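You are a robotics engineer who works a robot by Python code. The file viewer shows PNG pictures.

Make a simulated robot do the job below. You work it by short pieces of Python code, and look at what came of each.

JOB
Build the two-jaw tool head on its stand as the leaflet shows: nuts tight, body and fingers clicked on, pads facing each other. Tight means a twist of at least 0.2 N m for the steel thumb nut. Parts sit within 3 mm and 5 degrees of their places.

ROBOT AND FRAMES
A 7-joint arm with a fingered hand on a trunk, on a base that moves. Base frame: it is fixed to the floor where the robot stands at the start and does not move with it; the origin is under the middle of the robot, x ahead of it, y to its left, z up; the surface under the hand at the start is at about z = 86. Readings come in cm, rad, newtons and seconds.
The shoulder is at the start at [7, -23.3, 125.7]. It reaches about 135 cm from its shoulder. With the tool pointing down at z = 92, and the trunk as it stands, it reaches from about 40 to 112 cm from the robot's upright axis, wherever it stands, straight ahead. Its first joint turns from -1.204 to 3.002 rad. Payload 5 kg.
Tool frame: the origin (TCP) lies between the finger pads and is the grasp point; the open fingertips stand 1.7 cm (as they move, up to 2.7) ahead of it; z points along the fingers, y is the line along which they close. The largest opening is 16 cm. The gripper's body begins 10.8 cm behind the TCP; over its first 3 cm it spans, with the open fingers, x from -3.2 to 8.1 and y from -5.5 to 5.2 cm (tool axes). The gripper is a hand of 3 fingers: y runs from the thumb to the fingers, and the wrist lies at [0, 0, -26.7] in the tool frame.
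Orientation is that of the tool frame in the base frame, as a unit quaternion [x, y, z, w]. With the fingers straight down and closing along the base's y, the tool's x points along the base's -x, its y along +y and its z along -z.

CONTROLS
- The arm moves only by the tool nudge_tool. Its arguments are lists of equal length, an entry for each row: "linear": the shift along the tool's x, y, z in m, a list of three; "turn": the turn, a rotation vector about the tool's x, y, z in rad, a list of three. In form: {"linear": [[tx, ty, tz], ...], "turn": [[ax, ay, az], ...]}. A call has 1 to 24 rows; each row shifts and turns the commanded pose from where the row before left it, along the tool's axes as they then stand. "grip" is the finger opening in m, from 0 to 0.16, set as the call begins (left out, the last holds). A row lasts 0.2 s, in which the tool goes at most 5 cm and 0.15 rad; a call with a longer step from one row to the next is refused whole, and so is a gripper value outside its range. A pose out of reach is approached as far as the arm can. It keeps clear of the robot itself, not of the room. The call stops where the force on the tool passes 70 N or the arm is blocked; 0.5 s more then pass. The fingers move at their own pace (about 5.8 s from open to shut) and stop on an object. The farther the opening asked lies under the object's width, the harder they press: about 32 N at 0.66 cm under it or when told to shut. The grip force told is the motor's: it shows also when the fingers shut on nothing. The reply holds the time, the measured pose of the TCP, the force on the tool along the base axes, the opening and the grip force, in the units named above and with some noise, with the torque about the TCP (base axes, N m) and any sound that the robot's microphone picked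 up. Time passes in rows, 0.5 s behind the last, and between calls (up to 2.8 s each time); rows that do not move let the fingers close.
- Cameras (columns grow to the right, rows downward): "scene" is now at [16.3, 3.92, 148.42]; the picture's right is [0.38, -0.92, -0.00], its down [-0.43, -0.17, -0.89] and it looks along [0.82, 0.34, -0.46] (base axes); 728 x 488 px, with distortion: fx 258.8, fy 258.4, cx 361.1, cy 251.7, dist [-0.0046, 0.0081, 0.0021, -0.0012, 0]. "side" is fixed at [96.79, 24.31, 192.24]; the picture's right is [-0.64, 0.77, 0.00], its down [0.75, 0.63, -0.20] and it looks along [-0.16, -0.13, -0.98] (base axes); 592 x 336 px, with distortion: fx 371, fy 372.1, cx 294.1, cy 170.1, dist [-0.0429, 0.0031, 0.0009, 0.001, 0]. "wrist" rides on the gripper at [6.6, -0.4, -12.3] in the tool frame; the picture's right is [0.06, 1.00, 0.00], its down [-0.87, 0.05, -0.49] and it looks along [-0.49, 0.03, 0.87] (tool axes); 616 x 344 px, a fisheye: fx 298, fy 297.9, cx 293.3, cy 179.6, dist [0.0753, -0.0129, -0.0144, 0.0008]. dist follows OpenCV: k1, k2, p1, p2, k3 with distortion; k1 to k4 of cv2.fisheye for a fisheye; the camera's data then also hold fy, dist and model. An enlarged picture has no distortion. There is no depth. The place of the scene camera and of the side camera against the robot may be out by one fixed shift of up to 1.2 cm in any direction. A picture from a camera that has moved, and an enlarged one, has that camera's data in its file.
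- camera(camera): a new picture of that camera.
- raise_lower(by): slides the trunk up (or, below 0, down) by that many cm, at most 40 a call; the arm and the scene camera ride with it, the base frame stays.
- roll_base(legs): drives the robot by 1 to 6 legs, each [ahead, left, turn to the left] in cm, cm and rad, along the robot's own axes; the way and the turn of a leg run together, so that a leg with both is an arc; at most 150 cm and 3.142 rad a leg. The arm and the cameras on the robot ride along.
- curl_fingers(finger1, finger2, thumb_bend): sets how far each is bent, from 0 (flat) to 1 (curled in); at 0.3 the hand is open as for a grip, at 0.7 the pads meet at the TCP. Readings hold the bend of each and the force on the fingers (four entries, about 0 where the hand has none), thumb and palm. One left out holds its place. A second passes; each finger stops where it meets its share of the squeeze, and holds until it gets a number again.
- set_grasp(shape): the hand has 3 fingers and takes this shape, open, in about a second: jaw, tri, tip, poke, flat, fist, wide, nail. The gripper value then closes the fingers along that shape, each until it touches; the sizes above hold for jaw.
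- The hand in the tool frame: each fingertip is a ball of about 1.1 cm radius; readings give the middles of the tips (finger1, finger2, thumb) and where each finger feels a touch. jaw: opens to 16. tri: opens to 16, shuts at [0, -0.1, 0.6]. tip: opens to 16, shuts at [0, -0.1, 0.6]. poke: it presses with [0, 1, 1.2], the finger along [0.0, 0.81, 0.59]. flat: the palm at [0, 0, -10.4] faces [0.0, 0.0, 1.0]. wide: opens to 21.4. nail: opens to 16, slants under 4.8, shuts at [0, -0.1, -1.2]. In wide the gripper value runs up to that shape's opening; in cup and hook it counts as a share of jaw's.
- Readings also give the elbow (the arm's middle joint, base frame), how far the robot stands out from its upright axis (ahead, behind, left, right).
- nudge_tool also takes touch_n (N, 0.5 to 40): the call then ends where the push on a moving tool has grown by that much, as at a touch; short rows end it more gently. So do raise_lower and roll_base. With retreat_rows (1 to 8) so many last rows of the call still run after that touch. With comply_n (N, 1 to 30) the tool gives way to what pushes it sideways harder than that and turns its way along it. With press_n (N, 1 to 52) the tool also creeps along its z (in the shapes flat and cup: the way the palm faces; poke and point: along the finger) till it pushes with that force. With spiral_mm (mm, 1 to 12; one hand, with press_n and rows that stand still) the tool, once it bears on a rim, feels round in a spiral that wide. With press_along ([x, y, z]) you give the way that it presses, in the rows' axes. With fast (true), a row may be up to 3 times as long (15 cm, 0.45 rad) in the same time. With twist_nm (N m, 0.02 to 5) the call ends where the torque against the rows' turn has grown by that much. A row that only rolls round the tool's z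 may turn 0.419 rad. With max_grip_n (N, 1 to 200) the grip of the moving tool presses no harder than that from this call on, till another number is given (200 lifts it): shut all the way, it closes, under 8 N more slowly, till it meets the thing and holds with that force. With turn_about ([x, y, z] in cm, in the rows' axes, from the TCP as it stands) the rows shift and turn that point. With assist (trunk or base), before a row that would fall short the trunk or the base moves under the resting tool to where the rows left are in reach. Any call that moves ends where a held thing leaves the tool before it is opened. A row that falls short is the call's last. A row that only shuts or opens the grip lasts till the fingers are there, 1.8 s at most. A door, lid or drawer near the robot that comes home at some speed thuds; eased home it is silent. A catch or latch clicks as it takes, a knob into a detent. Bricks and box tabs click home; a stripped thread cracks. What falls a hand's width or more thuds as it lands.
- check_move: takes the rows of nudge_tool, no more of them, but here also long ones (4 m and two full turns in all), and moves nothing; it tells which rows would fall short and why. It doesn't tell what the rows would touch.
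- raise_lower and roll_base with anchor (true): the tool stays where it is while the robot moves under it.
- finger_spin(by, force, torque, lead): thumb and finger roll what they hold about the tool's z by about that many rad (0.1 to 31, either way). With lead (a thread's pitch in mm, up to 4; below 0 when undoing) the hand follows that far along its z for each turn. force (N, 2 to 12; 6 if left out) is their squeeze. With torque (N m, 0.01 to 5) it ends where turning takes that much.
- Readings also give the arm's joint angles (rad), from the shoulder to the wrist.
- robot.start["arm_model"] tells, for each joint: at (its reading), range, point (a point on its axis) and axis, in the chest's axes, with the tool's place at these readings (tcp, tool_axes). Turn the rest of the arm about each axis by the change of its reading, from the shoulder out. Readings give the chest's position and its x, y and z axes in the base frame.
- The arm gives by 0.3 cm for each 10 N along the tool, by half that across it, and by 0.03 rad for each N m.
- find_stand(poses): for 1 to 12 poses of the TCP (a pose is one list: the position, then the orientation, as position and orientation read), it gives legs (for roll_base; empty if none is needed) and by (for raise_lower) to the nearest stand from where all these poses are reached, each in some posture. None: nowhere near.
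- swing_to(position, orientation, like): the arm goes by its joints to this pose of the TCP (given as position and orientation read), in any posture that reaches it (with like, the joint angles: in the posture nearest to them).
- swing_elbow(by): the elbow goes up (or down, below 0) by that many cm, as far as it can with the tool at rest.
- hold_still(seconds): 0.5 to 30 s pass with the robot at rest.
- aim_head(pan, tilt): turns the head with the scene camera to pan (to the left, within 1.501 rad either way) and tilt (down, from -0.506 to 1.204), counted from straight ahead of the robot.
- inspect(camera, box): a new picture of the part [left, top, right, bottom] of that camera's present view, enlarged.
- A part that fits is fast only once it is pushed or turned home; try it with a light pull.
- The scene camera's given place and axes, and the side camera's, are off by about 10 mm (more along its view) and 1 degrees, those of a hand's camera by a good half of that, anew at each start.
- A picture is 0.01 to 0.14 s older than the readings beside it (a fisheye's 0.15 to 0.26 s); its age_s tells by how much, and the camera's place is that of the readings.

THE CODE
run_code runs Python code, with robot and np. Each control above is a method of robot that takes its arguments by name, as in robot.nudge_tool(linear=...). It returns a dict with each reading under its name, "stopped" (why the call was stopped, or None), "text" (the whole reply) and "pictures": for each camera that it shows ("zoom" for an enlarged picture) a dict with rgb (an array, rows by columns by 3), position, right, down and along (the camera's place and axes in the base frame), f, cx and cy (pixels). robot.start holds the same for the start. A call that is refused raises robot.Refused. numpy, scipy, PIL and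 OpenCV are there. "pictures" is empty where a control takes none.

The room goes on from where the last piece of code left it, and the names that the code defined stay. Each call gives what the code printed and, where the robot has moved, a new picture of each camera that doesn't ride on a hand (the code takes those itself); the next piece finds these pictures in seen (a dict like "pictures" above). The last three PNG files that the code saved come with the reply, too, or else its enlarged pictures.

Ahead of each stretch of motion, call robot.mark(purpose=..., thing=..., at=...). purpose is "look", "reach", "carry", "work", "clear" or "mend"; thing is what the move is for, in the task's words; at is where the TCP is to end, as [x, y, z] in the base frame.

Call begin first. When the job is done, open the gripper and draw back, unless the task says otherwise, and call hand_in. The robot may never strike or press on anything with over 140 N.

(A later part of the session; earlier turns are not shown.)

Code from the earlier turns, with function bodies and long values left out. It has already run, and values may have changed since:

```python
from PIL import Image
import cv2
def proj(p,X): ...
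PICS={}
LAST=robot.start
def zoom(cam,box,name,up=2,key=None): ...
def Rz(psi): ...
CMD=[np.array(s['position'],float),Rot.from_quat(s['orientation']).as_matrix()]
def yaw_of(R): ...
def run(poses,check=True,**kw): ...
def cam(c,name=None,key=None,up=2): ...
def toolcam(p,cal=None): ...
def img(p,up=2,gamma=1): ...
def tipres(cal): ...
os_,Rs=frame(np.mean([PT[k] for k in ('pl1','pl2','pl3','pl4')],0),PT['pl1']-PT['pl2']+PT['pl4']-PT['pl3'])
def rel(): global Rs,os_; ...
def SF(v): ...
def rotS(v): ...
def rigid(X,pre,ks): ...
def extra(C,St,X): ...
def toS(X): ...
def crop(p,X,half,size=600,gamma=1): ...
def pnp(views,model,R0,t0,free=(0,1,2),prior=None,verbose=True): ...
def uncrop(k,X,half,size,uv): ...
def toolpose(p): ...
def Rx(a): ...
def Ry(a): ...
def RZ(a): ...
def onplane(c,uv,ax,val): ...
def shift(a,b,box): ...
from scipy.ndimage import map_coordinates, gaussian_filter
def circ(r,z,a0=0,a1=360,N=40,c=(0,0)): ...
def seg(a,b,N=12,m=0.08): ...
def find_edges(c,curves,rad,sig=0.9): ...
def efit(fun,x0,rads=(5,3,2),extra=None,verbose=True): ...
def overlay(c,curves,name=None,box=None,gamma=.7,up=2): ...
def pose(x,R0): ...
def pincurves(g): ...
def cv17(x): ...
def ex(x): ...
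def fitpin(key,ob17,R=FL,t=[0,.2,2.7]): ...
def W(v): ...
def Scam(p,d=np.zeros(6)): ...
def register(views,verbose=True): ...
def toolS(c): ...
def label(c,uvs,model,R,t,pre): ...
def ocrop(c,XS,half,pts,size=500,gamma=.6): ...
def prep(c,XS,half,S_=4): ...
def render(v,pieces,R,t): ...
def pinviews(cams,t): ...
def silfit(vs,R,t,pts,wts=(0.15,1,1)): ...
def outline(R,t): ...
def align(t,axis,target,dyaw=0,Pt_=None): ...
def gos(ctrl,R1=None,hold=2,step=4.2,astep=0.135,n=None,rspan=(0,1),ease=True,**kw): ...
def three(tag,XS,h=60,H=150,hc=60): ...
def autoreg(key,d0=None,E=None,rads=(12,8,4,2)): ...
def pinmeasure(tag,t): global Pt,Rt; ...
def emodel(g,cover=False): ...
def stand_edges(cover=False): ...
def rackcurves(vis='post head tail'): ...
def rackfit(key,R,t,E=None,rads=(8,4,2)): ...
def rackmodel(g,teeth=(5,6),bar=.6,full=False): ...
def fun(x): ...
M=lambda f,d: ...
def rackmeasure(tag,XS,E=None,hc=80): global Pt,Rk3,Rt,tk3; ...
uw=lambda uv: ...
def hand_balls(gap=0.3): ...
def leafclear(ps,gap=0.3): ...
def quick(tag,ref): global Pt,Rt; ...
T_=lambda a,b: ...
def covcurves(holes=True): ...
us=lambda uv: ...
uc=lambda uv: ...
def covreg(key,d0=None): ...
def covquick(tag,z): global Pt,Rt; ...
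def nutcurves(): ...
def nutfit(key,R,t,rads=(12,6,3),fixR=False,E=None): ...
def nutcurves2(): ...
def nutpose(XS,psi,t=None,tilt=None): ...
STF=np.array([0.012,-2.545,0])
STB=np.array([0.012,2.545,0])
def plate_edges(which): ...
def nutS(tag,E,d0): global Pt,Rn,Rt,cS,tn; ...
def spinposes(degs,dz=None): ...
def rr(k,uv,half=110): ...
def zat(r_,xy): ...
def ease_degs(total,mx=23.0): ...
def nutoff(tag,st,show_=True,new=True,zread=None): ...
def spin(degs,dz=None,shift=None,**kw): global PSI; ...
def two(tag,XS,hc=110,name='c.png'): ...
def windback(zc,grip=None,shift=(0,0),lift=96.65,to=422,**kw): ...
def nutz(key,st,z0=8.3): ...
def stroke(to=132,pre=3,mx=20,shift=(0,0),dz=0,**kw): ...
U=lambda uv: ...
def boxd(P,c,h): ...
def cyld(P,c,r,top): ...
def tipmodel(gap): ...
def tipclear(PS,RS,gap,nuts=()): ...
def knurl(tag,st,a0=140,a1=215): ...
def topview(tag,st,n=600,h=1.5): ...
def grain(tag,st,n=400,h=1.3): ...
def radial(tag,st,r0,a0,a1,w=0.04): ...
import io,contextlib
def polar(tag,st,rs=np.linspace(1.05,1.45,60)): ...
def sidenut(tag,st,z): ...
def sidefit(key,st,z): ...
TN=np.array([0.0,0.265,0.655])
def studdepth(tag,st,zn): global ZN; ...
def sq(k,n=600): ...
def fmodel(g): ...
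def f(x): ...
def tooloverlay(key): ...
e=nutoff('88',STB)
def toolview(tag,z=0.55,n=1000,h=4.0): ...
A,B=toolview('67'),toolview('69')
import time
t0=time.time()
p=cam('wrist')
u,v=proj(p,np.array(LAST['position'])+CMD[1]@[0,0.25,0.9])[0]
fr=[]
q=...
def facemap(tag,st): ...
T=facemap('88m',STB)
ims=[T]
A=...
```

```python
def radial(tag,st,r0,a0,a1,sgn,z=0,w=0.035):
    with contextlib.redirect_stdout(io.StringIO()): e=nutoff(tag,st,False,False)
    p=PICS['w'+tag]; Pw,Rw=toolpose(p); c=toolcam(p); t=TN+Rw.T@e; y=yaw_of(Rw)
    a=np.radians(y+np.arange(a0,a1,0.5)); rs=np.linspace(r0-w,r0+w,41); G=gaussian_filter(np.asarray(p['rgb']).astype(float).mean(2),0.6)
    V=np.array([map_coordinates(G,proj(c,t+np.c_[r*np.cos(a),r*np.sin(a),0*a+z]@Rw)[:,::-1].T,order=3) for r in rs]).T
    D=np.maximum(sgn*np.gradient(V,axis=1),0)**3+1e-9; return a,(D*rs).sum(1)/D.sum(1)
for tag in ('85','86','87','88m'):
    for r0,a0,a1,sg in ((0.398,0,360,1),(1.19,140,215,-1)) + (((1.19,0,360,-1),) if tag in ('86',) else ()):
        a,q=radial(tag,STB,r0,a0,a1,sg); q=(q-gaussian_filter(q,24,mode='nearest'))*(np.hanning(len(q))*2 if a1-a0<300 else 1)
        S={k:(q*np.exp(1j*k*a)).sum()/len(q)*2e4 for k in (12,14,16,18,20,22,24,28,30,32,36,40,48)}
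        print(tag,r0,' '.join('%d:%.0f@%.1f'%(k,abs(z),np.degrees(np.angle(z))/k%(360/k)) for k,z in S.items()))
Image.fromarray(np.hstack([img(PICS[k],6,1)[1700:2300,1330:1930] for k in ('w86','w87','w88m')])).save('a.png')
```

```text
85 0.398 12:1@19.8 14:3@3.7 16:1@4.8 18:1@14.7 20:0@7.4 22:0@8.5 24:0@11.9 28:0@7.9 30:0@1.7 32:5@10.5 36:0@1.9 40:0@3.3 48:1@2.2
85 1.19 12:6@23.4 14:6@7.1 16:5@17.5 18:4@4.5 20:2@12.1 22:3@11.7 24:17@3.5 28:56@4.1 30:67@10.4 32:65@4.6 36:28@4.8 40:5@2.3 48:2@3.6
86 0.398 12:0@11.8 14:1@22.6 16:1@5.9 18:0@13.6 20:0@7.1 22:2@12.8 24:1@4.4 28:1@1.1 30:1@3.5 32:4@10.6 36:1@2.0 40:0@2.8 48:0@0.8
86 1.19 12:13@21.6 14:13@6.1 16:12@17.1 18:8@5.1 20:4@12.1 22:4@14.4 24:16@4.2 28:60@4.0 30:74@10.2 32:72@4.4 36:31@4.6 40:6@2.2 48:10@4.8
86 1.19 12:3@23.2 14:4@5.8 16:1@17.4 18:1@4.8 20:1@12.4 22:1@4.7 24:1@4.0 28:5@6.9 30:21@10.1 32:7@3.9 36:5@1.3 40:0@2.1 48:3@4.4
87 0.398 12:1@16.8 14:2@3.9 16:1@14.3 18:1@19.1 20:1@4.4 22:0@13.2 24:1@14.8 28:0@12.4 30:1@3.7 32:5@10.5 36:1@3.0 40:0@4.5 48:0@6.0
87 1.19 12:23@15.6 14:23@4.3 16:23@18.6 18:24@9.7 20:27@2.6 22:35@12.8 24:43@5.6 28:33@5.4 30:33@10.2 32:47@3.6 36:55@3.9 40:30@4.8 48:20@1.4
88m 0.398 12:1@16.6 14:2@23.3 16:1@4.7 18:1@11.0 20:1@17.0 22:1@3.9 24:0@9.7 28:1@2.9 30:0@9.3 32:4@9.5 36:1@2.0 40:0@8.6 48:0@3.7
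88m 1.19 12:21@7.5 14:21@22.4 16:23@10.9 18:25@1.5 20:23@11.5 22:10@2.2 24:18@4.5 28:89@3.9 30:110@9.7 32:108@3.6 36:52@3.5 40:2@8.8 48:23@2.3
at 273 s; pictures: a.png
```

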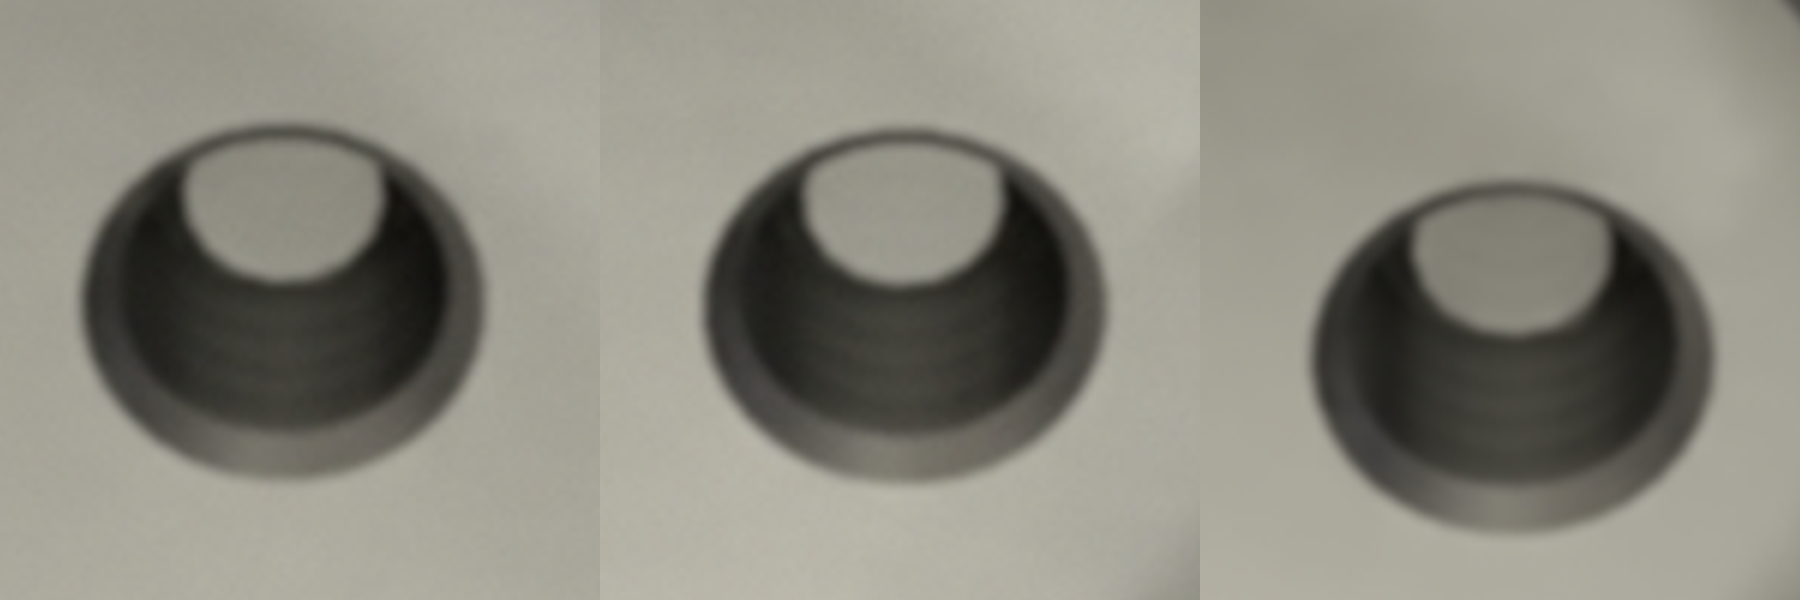

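```python
def vern(tag,st,a0,a1,t=None,sgn=-1,pr=True):
    p=PICS['w'+tag]; Pw,Rw=toolpose(p); c=toolcam(p); y=yaw_of(Rw)
    if t is None:
        with contextlib.redirect_stdout(io.StringIO()): e=nutoff(tag,st,False,False)
        t=TN+Rw.T@e
    a=np.radians(y+np.arange(a0,a1,0.25)); G=np.asarray(p['rgb']).astype(float); G=gaussian_filter(G[...,0]*0.6+G[...,1]*0.4,0.5)
    S=lambda r,z:map_coordinates(G,proj(c,t+np.c_[r*np.cos(a),r*np.sin(a),0*a+z]@Rw)[:,::-1].T,order=3)
    rs=np.linspace(1.15,1.23,41); V=gaussian_filter(np.array([S(r,0) for r in rs]).T,(3,0)); D=np.maximum(sgn*np.gradient(V,axis=1),0)**4+1e-9; q=(D*rs).sum(1)/D.sum(1)
    x=np.linspace(-1,1,len(a)); wv=np.sqrt(np.hanning(len(a)+2)[1:-1])
    def harm(q,k):
        A=np.c_[np.cos(k*a),np.sin(k*a),np.vander(x,4)]; s=np.linalg.lstsq(A*wv[:,None],q*wv,rcond=None)[0]; return s[0]+1j*s[1],np.std((q-A@s)*wv)
    z30,n30=harm(q,30); z32,n32=harm(S(1.275,-0.06),32)
    th=np.degrees(np.angle(z32/z30))/2%180
    if pr: print(tag,(a0,a1),'facet amp %.1f (res %.1f)'%(abs(z30)*1e4,n30*1e4),'rib amp %.1f phase %.2f'%(abs(z32),np.degrees(np.angle(z32))/32%11.25),'nut angle %.1f'%th)
    return th
for tg,a0,a1 in (('85',-50,50),('86',-50,50),('86',-15,50),('87',-15,50),('88',-15,50),('88m',-15,50)): vern(tg,STB,a0,a1)
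for tg,a0,a1 in (('65',-50,50),('66',-50,50),('66',-10,50),('67',-10,50),('68',-5,50),('69',0,50)): vern(tg,STF,a0,a1)
```

```text
85 (-50, 50) facet amp 13.5 (res 8.4) rib amp 51.6 phase 10.51 nut angle 98.6
86 (-50, 50) facet amp 17.6 (res 10.1) rib amp 45.6 phase 10.32 nut angle 105.4
86 (-15, 50) facet amp 26.5 (res 8.9) rib amp 37.2 phase 10.38 nut angle 124.7
87 (-15, 50) facet amp 19.9 (res 8.7) rib amp 36.8 phase 10.43 nut angle 122.2
88 (-15, 50) facet amp 22.2 (res 7.3) rib amp 33.1 phase 9.46 nut angle 112.2
88m (-15, 50) facet amp 20.7 (res 6.0) rib amp 32.6 phase 9.47 nut angle 113.6
65 (-50, 50) facet amp 11.9 (res 51.4) rib amp 6.4 phase 6.85 nut angle 48.0
66 (-50, 50) facet amp 43.0 (res 58.1) rib amp 20.3 phase 7.26 nut angle 59.1
66 (-10, 50) facet amp 85.1 (res 78.5) rib amp 21.8 phase 7.34 nut angle 59.5
67 (-10, 50) facet amp 69.6 (res 82.1) rib amp 22.6 phase 7.49 nut angle 67.2
68 (-5, 50) facet amp 22.2 (res 32.3) rib amp 9.4 phase 5.39 nut angle 43.4
69 (0, 50) facet amp 21.4 (res 9.9) rib amp 6.5 phase 6.33 nut angle 68.3
at 273 s; pictures: none, as the robot has not moved
```

```python
r=spin(-np.array([1.5,3.0,3.0]),twist_nm=0.22)
e=nutoff('89',STB); knurl('89',STB); vern('89',STB,-15,50)
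```

```text
time: 273.6 | wrist_force: [2.7, 1.5, 0.0] | torque: [0.02, 0.01, 0.14] | finger_gap: 1.32 | gripper_force: 32.1 | finger forces: [20.4, 17.1, 0.0, 0.0, 31.3, 0.1] | fingertips: [[1.54, 1.52, 0.57], [-1.53, 1.62, 0.6], [0.03, -1.84, 0.36]] | touch: [[1.02, 1.05, 0.61], [-0.96, 1.05, 0.56], [0.02, -0.9, 0.35]] | joint angles: [2.155, 0.998, -2.189, 2.204, -1.299, 0.176, -0.105] | joints allow a turn about the tool's z of: [3.142, -2.793]
  pos [75.67 -9.65 95.17] yaw 271.13 zax [-0.001  0.004 -1.   ] | pos-cmd [-0.015 -0.212 -0.025] rot-cmd(deg) [ 0.248 -0.217  0.134]
   nut in tool [-0.043  0.259  0.561] against grip point (S axes) [-0.04   0.014  0.095]
   nut in tool [-0.043  0.259  0.561] against grip point (S axes) [-0.04   0.014  0.095]
89 yaw 271.0 phase 8.8 deg amp 45.0
89 (-15, 50) facet amp 16.2 (res 13.9) rib amp 28.4 phase 8.73 nut angle 114.4
at 274 s; pictures: scene, side, a.png
```

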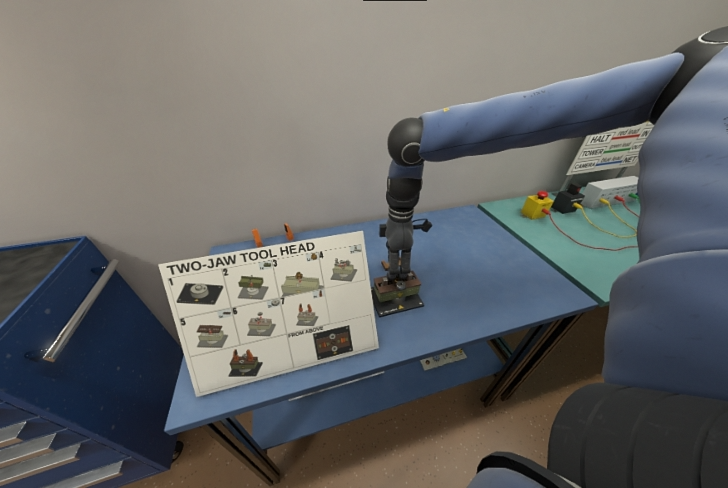

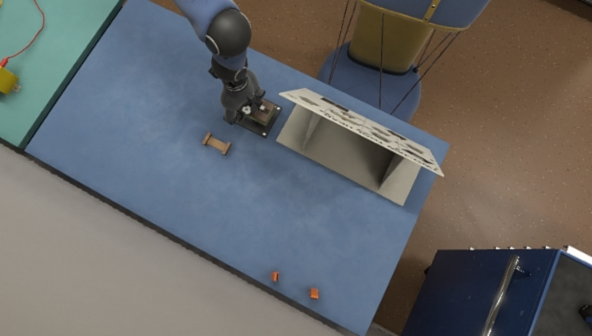

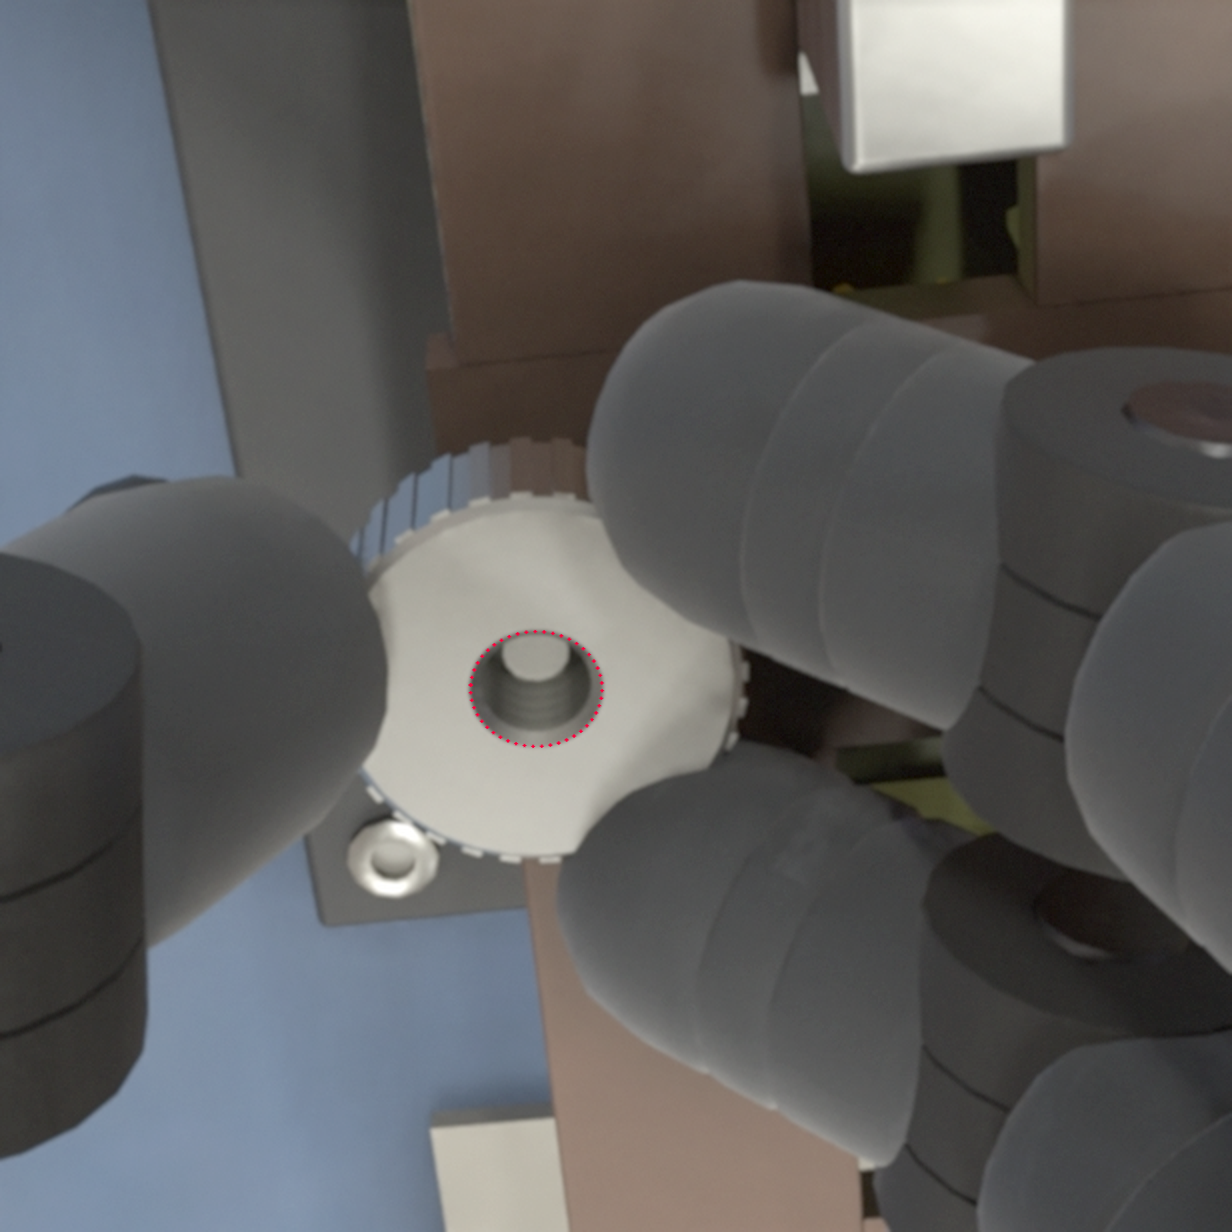

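```python
for gap,psis in ((2.1,(430,427,424)),(1.3,(420,408,400,392,386,382))):
    for ps_ in psis:
        RS=Rs.T@Rz(ps_); PS=STB+[0,0,7.95]-RS@[0,.27,.57]
        print(gap,ps_,' '.join('%s %.2f'%kv for kv in tipclear(PS,RS,gap,[STF]).items() if kv[1]<1))
r=spin([2,6,9,11,11,11],[0,0,0,0,0.1,0.5],grip=0.021)
assert max(r['finger forces'])<2 and not r['stopped']
r=windback(96.1,lift=96.5,to=427)
e=nutoff('90',STB); knurl('90',STB); two('90',STB+[0,0,8.5])
```

```text
2.1 430 Tpost 0.48 Thub 0.15 Tnut 0.75
2.1 427 Tpost 0.35 Thub 0.23 Tnut 0.88
2.1 424 Tpost 0.22 Thub 0.32
1.3 420 Tpost 0.31 Thub 0.36
1.3 408 Tpost -0.01 Thub 0.71 F2post 0.80
1.3 400 Tpost -0.03 Thub 0.95 F2post 0.58
1.3 392 Tpost 0.12 F2post 0.29 F2hub 0.91
1.3 386 Tpost 0.32 F2post 0.07 F2hub 0.73
1.3 382 Tpost 0.47 F2post -0.07 F2hub 0.61
time: 275.3 | wrist_force: [0.5, 1.0, 0.4] | torque: [-0.03, -0.02, -0.04] | finger_gap: 2.16 | gripper_force: 0.1 | finger forces: [0.1, 0.1, 0.1, 0.0, 0.0, 0.1] | fingertips: [[1.48, 1.96, 0.51], [-1.54, 1.84, 0.47], [0.01, -2.15, 0.45]] | joint angles: [2.159, 0.995, -2.182, 2.199, -1.311, 0.192, -0.288] | joints allow a turn about the tool's z of: [3.316, -2.618]
  pos [75.62 -9.64 95.75] yaw 281.44 zax [-0.006  0.002 -1.   ] | pos-cmd [-0.06  -0.253  0.055] rot-cmd(deg) [ 0.188  0.046 -0.555]
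time: 277.8 | wrist_force: [-0.5, 0.5, -1.0] | torque: [0.01, 0.0, -0.02] | finger_gap: 2.04 | gripper_force: 0.0 | finger forces: [0.0, 0.1, 0.0, 0.1, 0.0, 0.1] | fingertips: [[1.51, 2.06, 0.61], [-1.52, 2.04, 0.56], [-0.04, -2.21, 0.52]] | joint angles: [2.227, 0.97, -2.262, 2.22, -1.262, 0.194, -2.805] | joints allow a turn about the tool's z of: [5.76, -0.175]
  pos [75.2 -9.6 96.1] yaw 66.90 zax [ 0.007 -0.003 -1.   ] | pos-cmd [ 0.03  -0.262  0.   ] rot-cmd(deg) [-0.043 -0.105 -0.097]
   nut in tool [0.134 0.134 1.491] against grip point (S axes) [-0.182 -0.028 -0.836]
   nut in tool [0.134 0.134 1.491] against grip point (S axes) [-0.182 -0.028 -0.836]
90 yaw 66.8 phase 10.2 deg amp 56.7
at 278 s; pictures: scene, side, a.png, c.png
```

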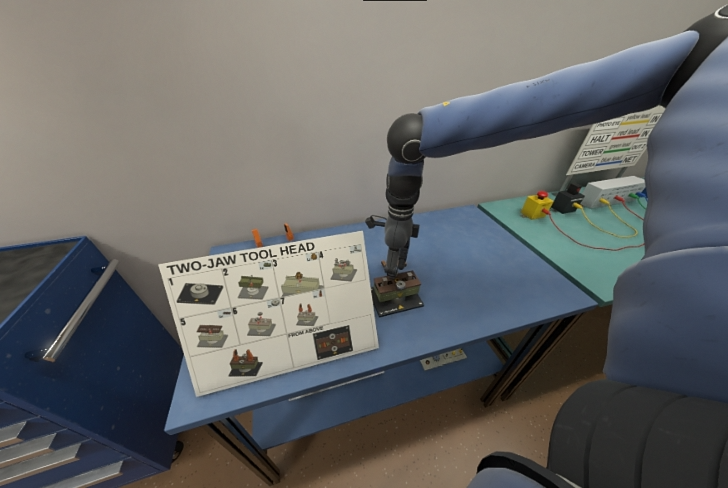

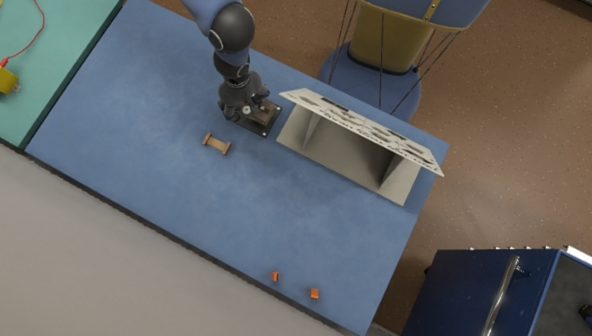

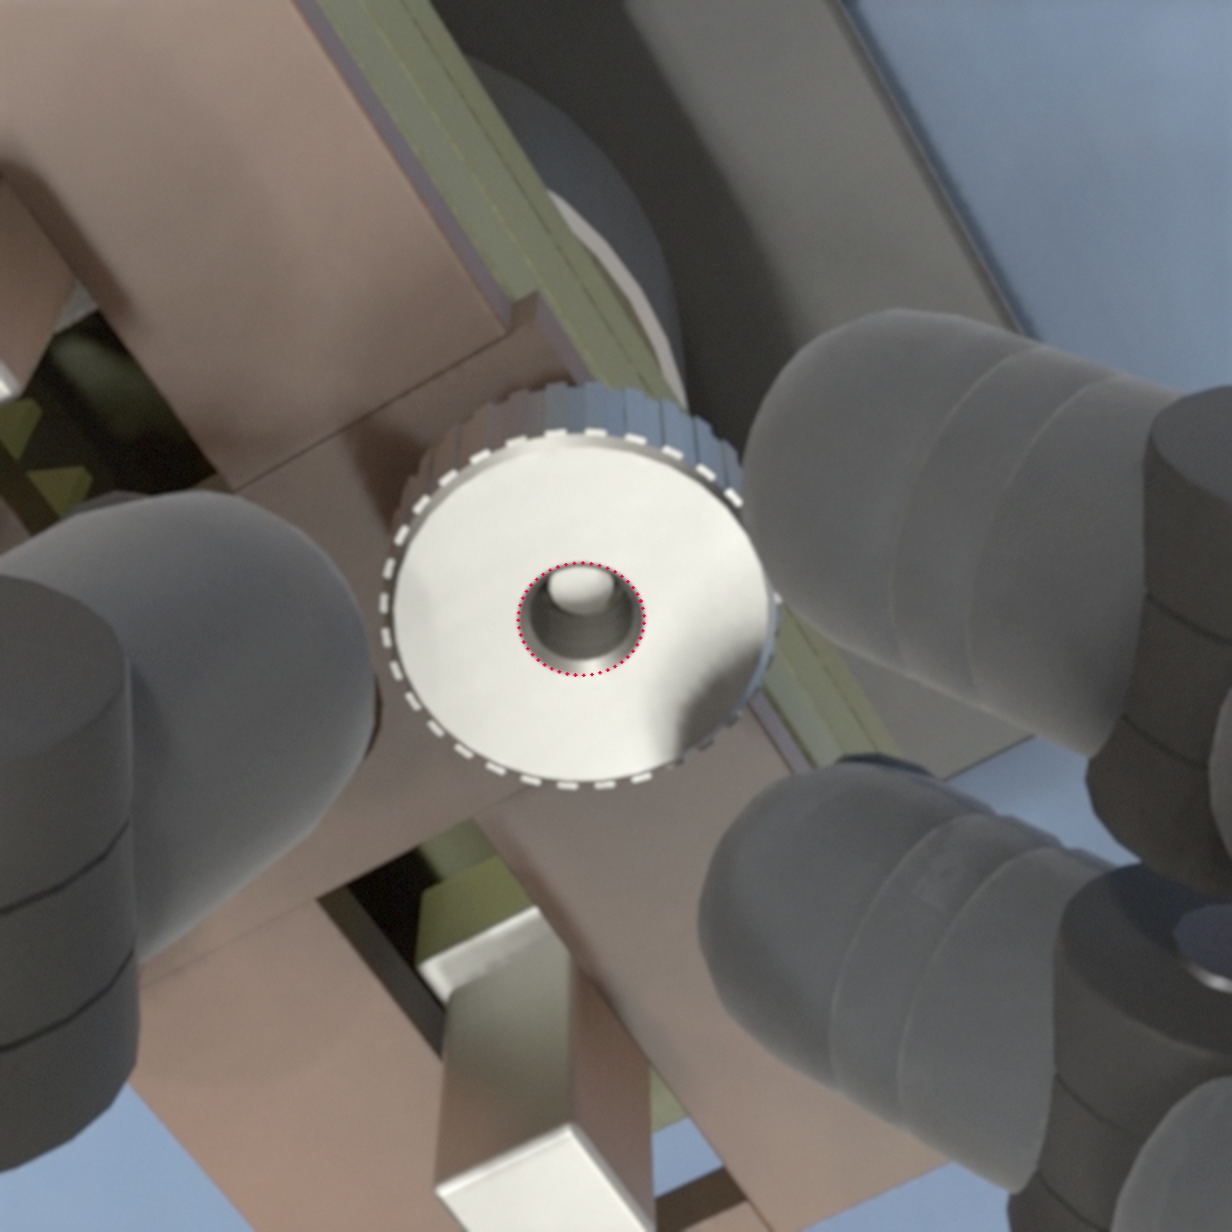

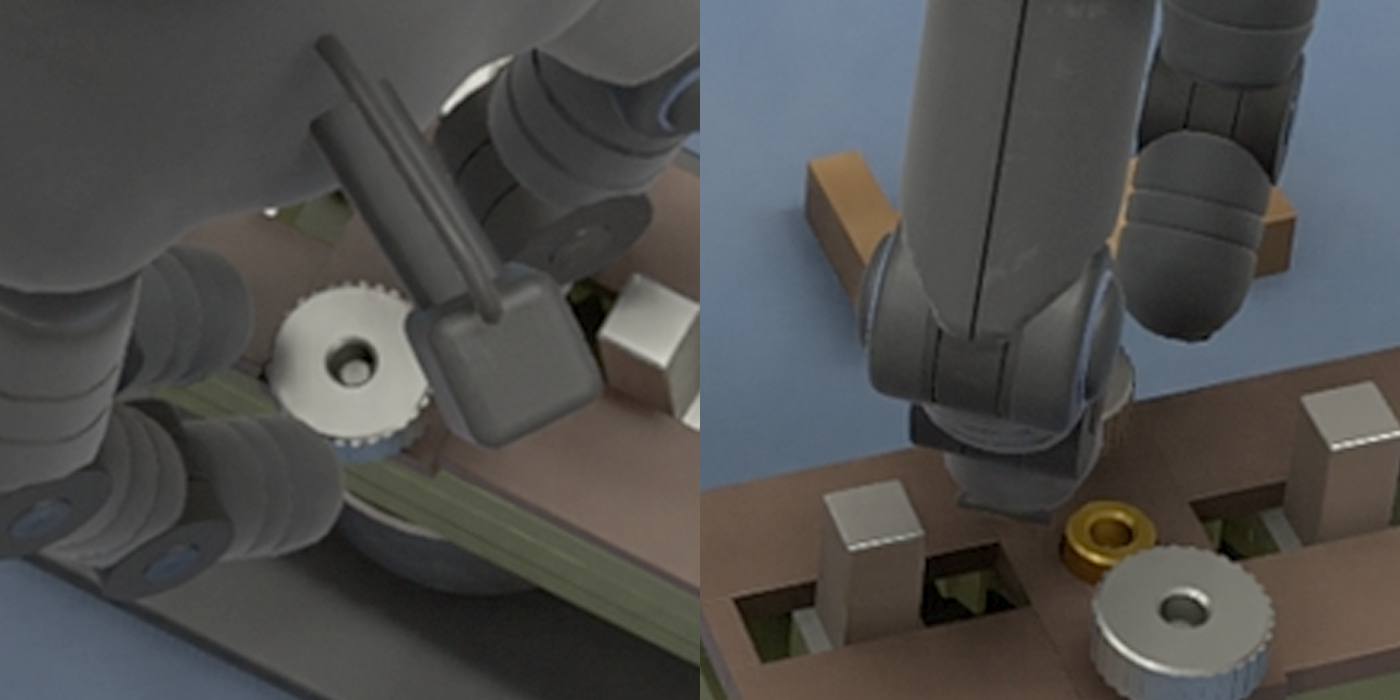

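```python
z0=CMD[0][2]; zr0=LAST['position'][2]; P=CMD[0]+np.r_[e[:2]*0.75,0]
r=run([(P+[0,0,-h],CMD[1]) for h in (0.3,0.6,0.72,0.8,0.88,0.96)],touch_n=2)
if r['stopped']: CMD[0][2]=z0+(LAST['position'][2]-zr0)
e=nutoff('91',STB); knurl('91',STB)
assert LAST['position'][2]<95.32 and np.linalg.norm(e[:2])<0.2
r=run([(CMD[0]+np.r_[e[:2]*0.6,0.05],CMD[1])]*8,grip=0.0,max_grip_n=200)
e=nutoff('92',STB,show_=False); knurl('92',STB)
assert LAST['gripper_force']>25
r=spin(-np.arange(1,8)*3.0,twist_nm=0.3)
e=nutoff('93',STB); knurl('93',STB); two('93',STB+[0,0,8.5])
```

```text
time: 279.8 | wrist_force: [0.1, 0.1, 2.0] | torque: [0.01, 0.07, 0.04] | finger_gap: 2.06 | gripper_force: 0.0 | finger forces: [0.0, 0.0, 0.0, 0.0, 2.5, 0.0] | fingertips: [[1.51, 2.06, 0.61], [-1.52, 2.04, 0.56], [-0.04, -2.21, 0.52]] | touch: [-, -, [0.02, -2.53, 1.93]] | joint angles: [2.222, 0.963, -2.281, 2.218, -1.241, 0.183, -2.8] | joints allow a turn about the tool's z of: [5.76, -0.175] | stopped in row 6: the force on the tool changed by as much as was asked; the commanded pose now lies on the row's line, as far along as the tool got
  pos [75.18 -9.44 95.23] yaw 66.74 zax [ 0.004 -0.002 -1.   ] | pos-cmd [ 0.059 -0.231  0.09 ] rot-cmd(deg) [-0.01   0.054 -0.256]
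   nut in tool [-0.102  0.204  0.621] against grip point (S axes) [ 0.048 -0.109  0.034]
   nut in tool [-0.102  0.204  0.621] against grip point (S axes) [ 0.048 -0.109  0.034]
91 yaw 66.7 phase 10.1 deg amp 69.0
time: 281.9 | wrist_force: [-1.2, 0.0, 0.1] | mean force: [-1.14, 0.33, -0.03] | torque: [0.04, 0.02, -0.02] | finger_gap: 1.36 | gripper_force: 31.4 | finger forces: [15.3, 15.0, 0.1, 0.0, 29.1, 0.1] | fingertips: [[1.43, 1.59, 0.48], [-1.51, 1.66, 0.6], [-0.03, -1.71, 0.43]] | touch: [[1.04, 1.16, 0.61], [-0.98, 1.1, 0.61], [-0.08, -0.87, 0.5]] | joint angles: [2.222, 0.965, -2.279, 2.224, -1.243, 0.182, -2.796] | joints allow a turn about the tool's z of: [5.76, -0.175]
  pos [75.14 -9.44 95.25] yaw 66.74 zax [ 0.004 -0.002 -1.   ] | pos-cmd [ 0.077 -0.19  -0.03 ] rot-cmd(deg) [-0.01   0.054 -0.256]
   nut in tool [-0.032  0.319  0.641] against grip point (S axes) [0.057 0.026 0.015]
   nut in tool [-0.032  0.319  0.641] against grip point (S axes) [0.057 0.026 0.015]
92 yaw 66.8 phase 10.3 deg amp 62.1
time: 285.4 | wrist_force: [-1.7, 1.9, 0.4] | torque: [0.01, 0.07, 0.23] | finger_gap: 1.36 | gripper_force: 31.7 | finger forces: [23.6, 16.3, 0.1, 0.0, 31.2, 0.0] | fingertips: [[1.43, 1.59, 0.48], [-1.51, 1.66, 0.6], [-0.03, -1.71, 0.43]] | touch: [[0.97, 1.09, 0.6], [-0.93, 1.27, 0.66], [0.13, -0.9, 0.49]] | joint angles: [2.21, 0.969, -2.264, 2.22, -1.253, 0.183, -2.436] | joints allow a turn about the tool's z of: [5.411, -0.524]
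  pos [75.1  -9.46 95.25] yaw 46.16 zax [ 0.001 -0.002 -1.   ] | pos-cmd [-0.017 -0.292 -0.03 ] rot-cmd(deg) [0.103 0.171 0.156]
   nut in tool [-0.018  0.33   0.641] against grip point (S axes) [0.063 0.021 0.014]
   nut in tool [-0.018  0.33   0.641] against grip point (S axes) [0.063 0.021 0.014]
93 yaw 45.9 phase 7.2 deg amp 28.9
at 285 s; pictures: scene, side, a.png, c.png
```

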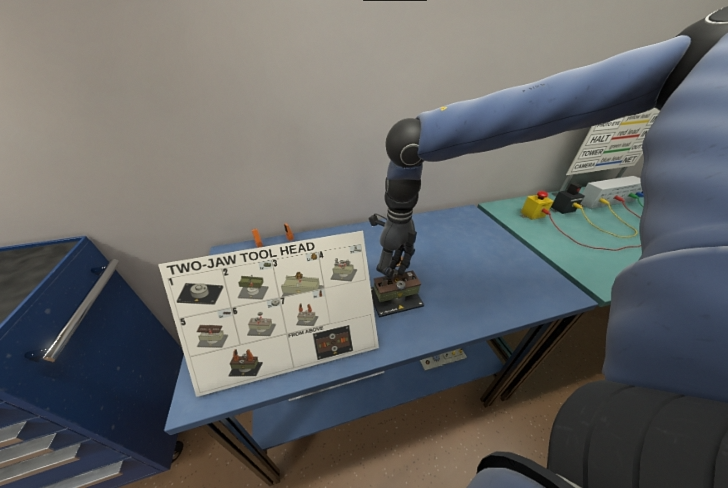

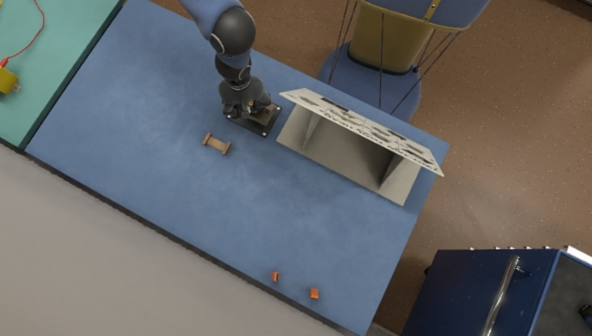

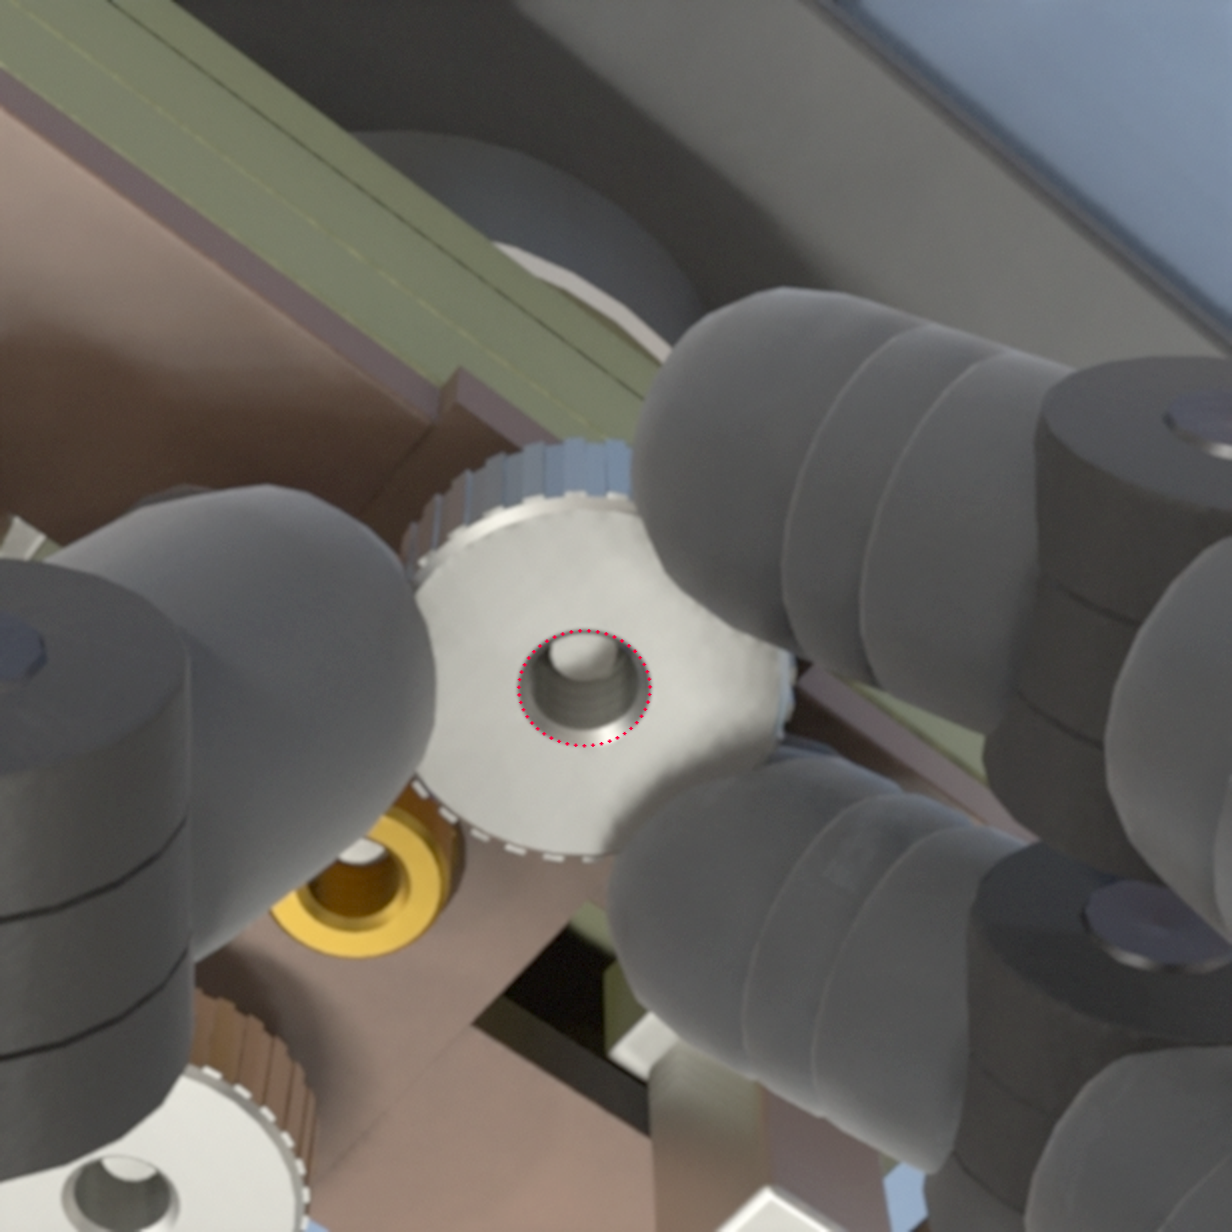

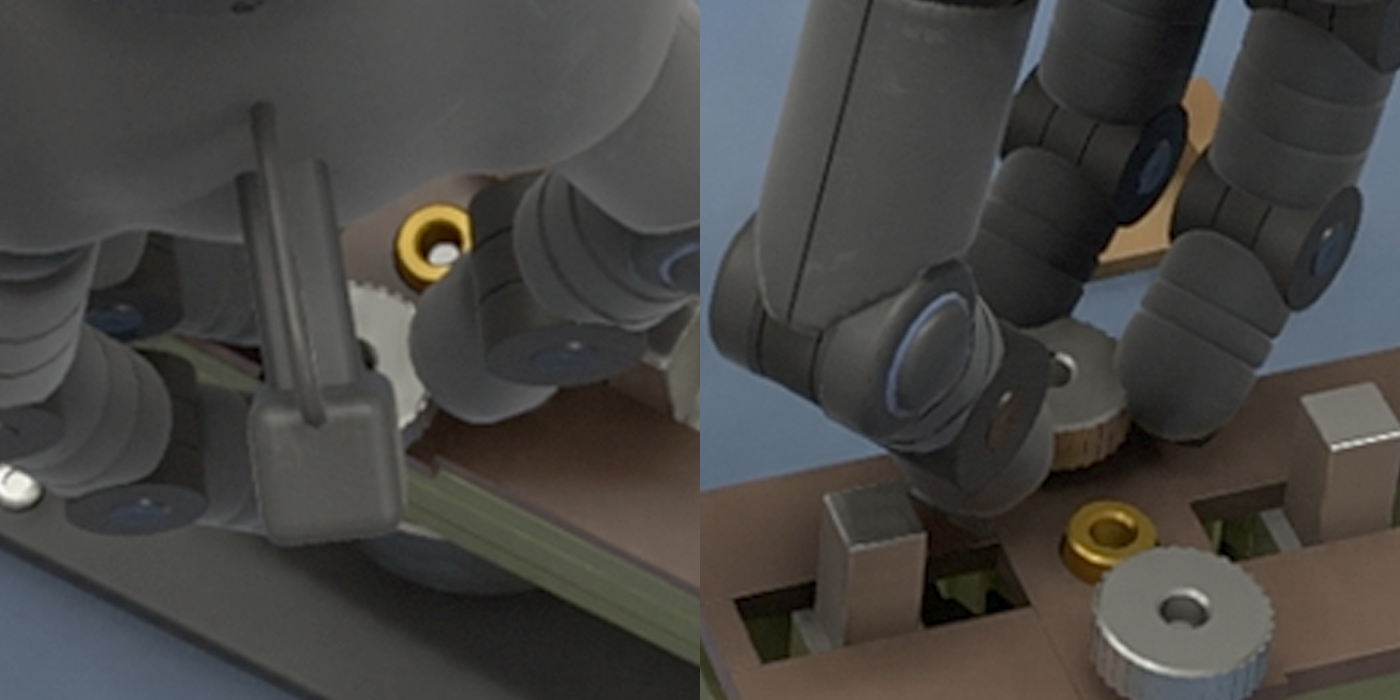

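```python
r=spin(-np.arange(1,5)*3.0,twist_nm=0.14)
e=nutoff('94',STB); knurl('94',STB); two('94',STB+[0,0,8.5])
```

```text
time: 286.5 | wrist_force: [3.3, 5.9, -0.2] | torque: [0.12, 0.11, 0.21] | finger_gap: 1.29 | gripper_force: 31.7 | finger forces: [26.1, 20.9, 0.1, 0.1, 30.9, 0.0] | fingertips: [[1.47, 1.5, 0.58], [-1.51, 1.66, 0.6], [-0.03, -1.71, 0.43]] | touch: [[0.97, 0.99, 0.52], [-0.95, 1.17, 0.57], [-0.12, -0.98, 0.59]] | joint angles: [2.197, 0.972, -2.246, 2.213, -1.264, 0.187, -2.231] | joints allow a turn about the tool's z of: [5.236, -0.698]
  pos [75.25 -9.42 95.39] yaw 34.08 zax [-0.002 -0.001 -1.   ] | pos-cmd [ 0.09  -0.288  0.11 ] rot-cmd(deg) [0.215 0.278 0.079]
   nut in tool [-0.089  0.255  0.78 ] against grip point (S axes) [ 0.024 -0.086 -0.125]
   nut in tool [-0.089  0.255  0.78 ] against grip point (S axes) [ 0.024 -0.086 -0.125]
94 yaw 34.0 phase 6.2 deg amp 3.1
at 286 s; pictures: scene, side, a.png, c.png
```

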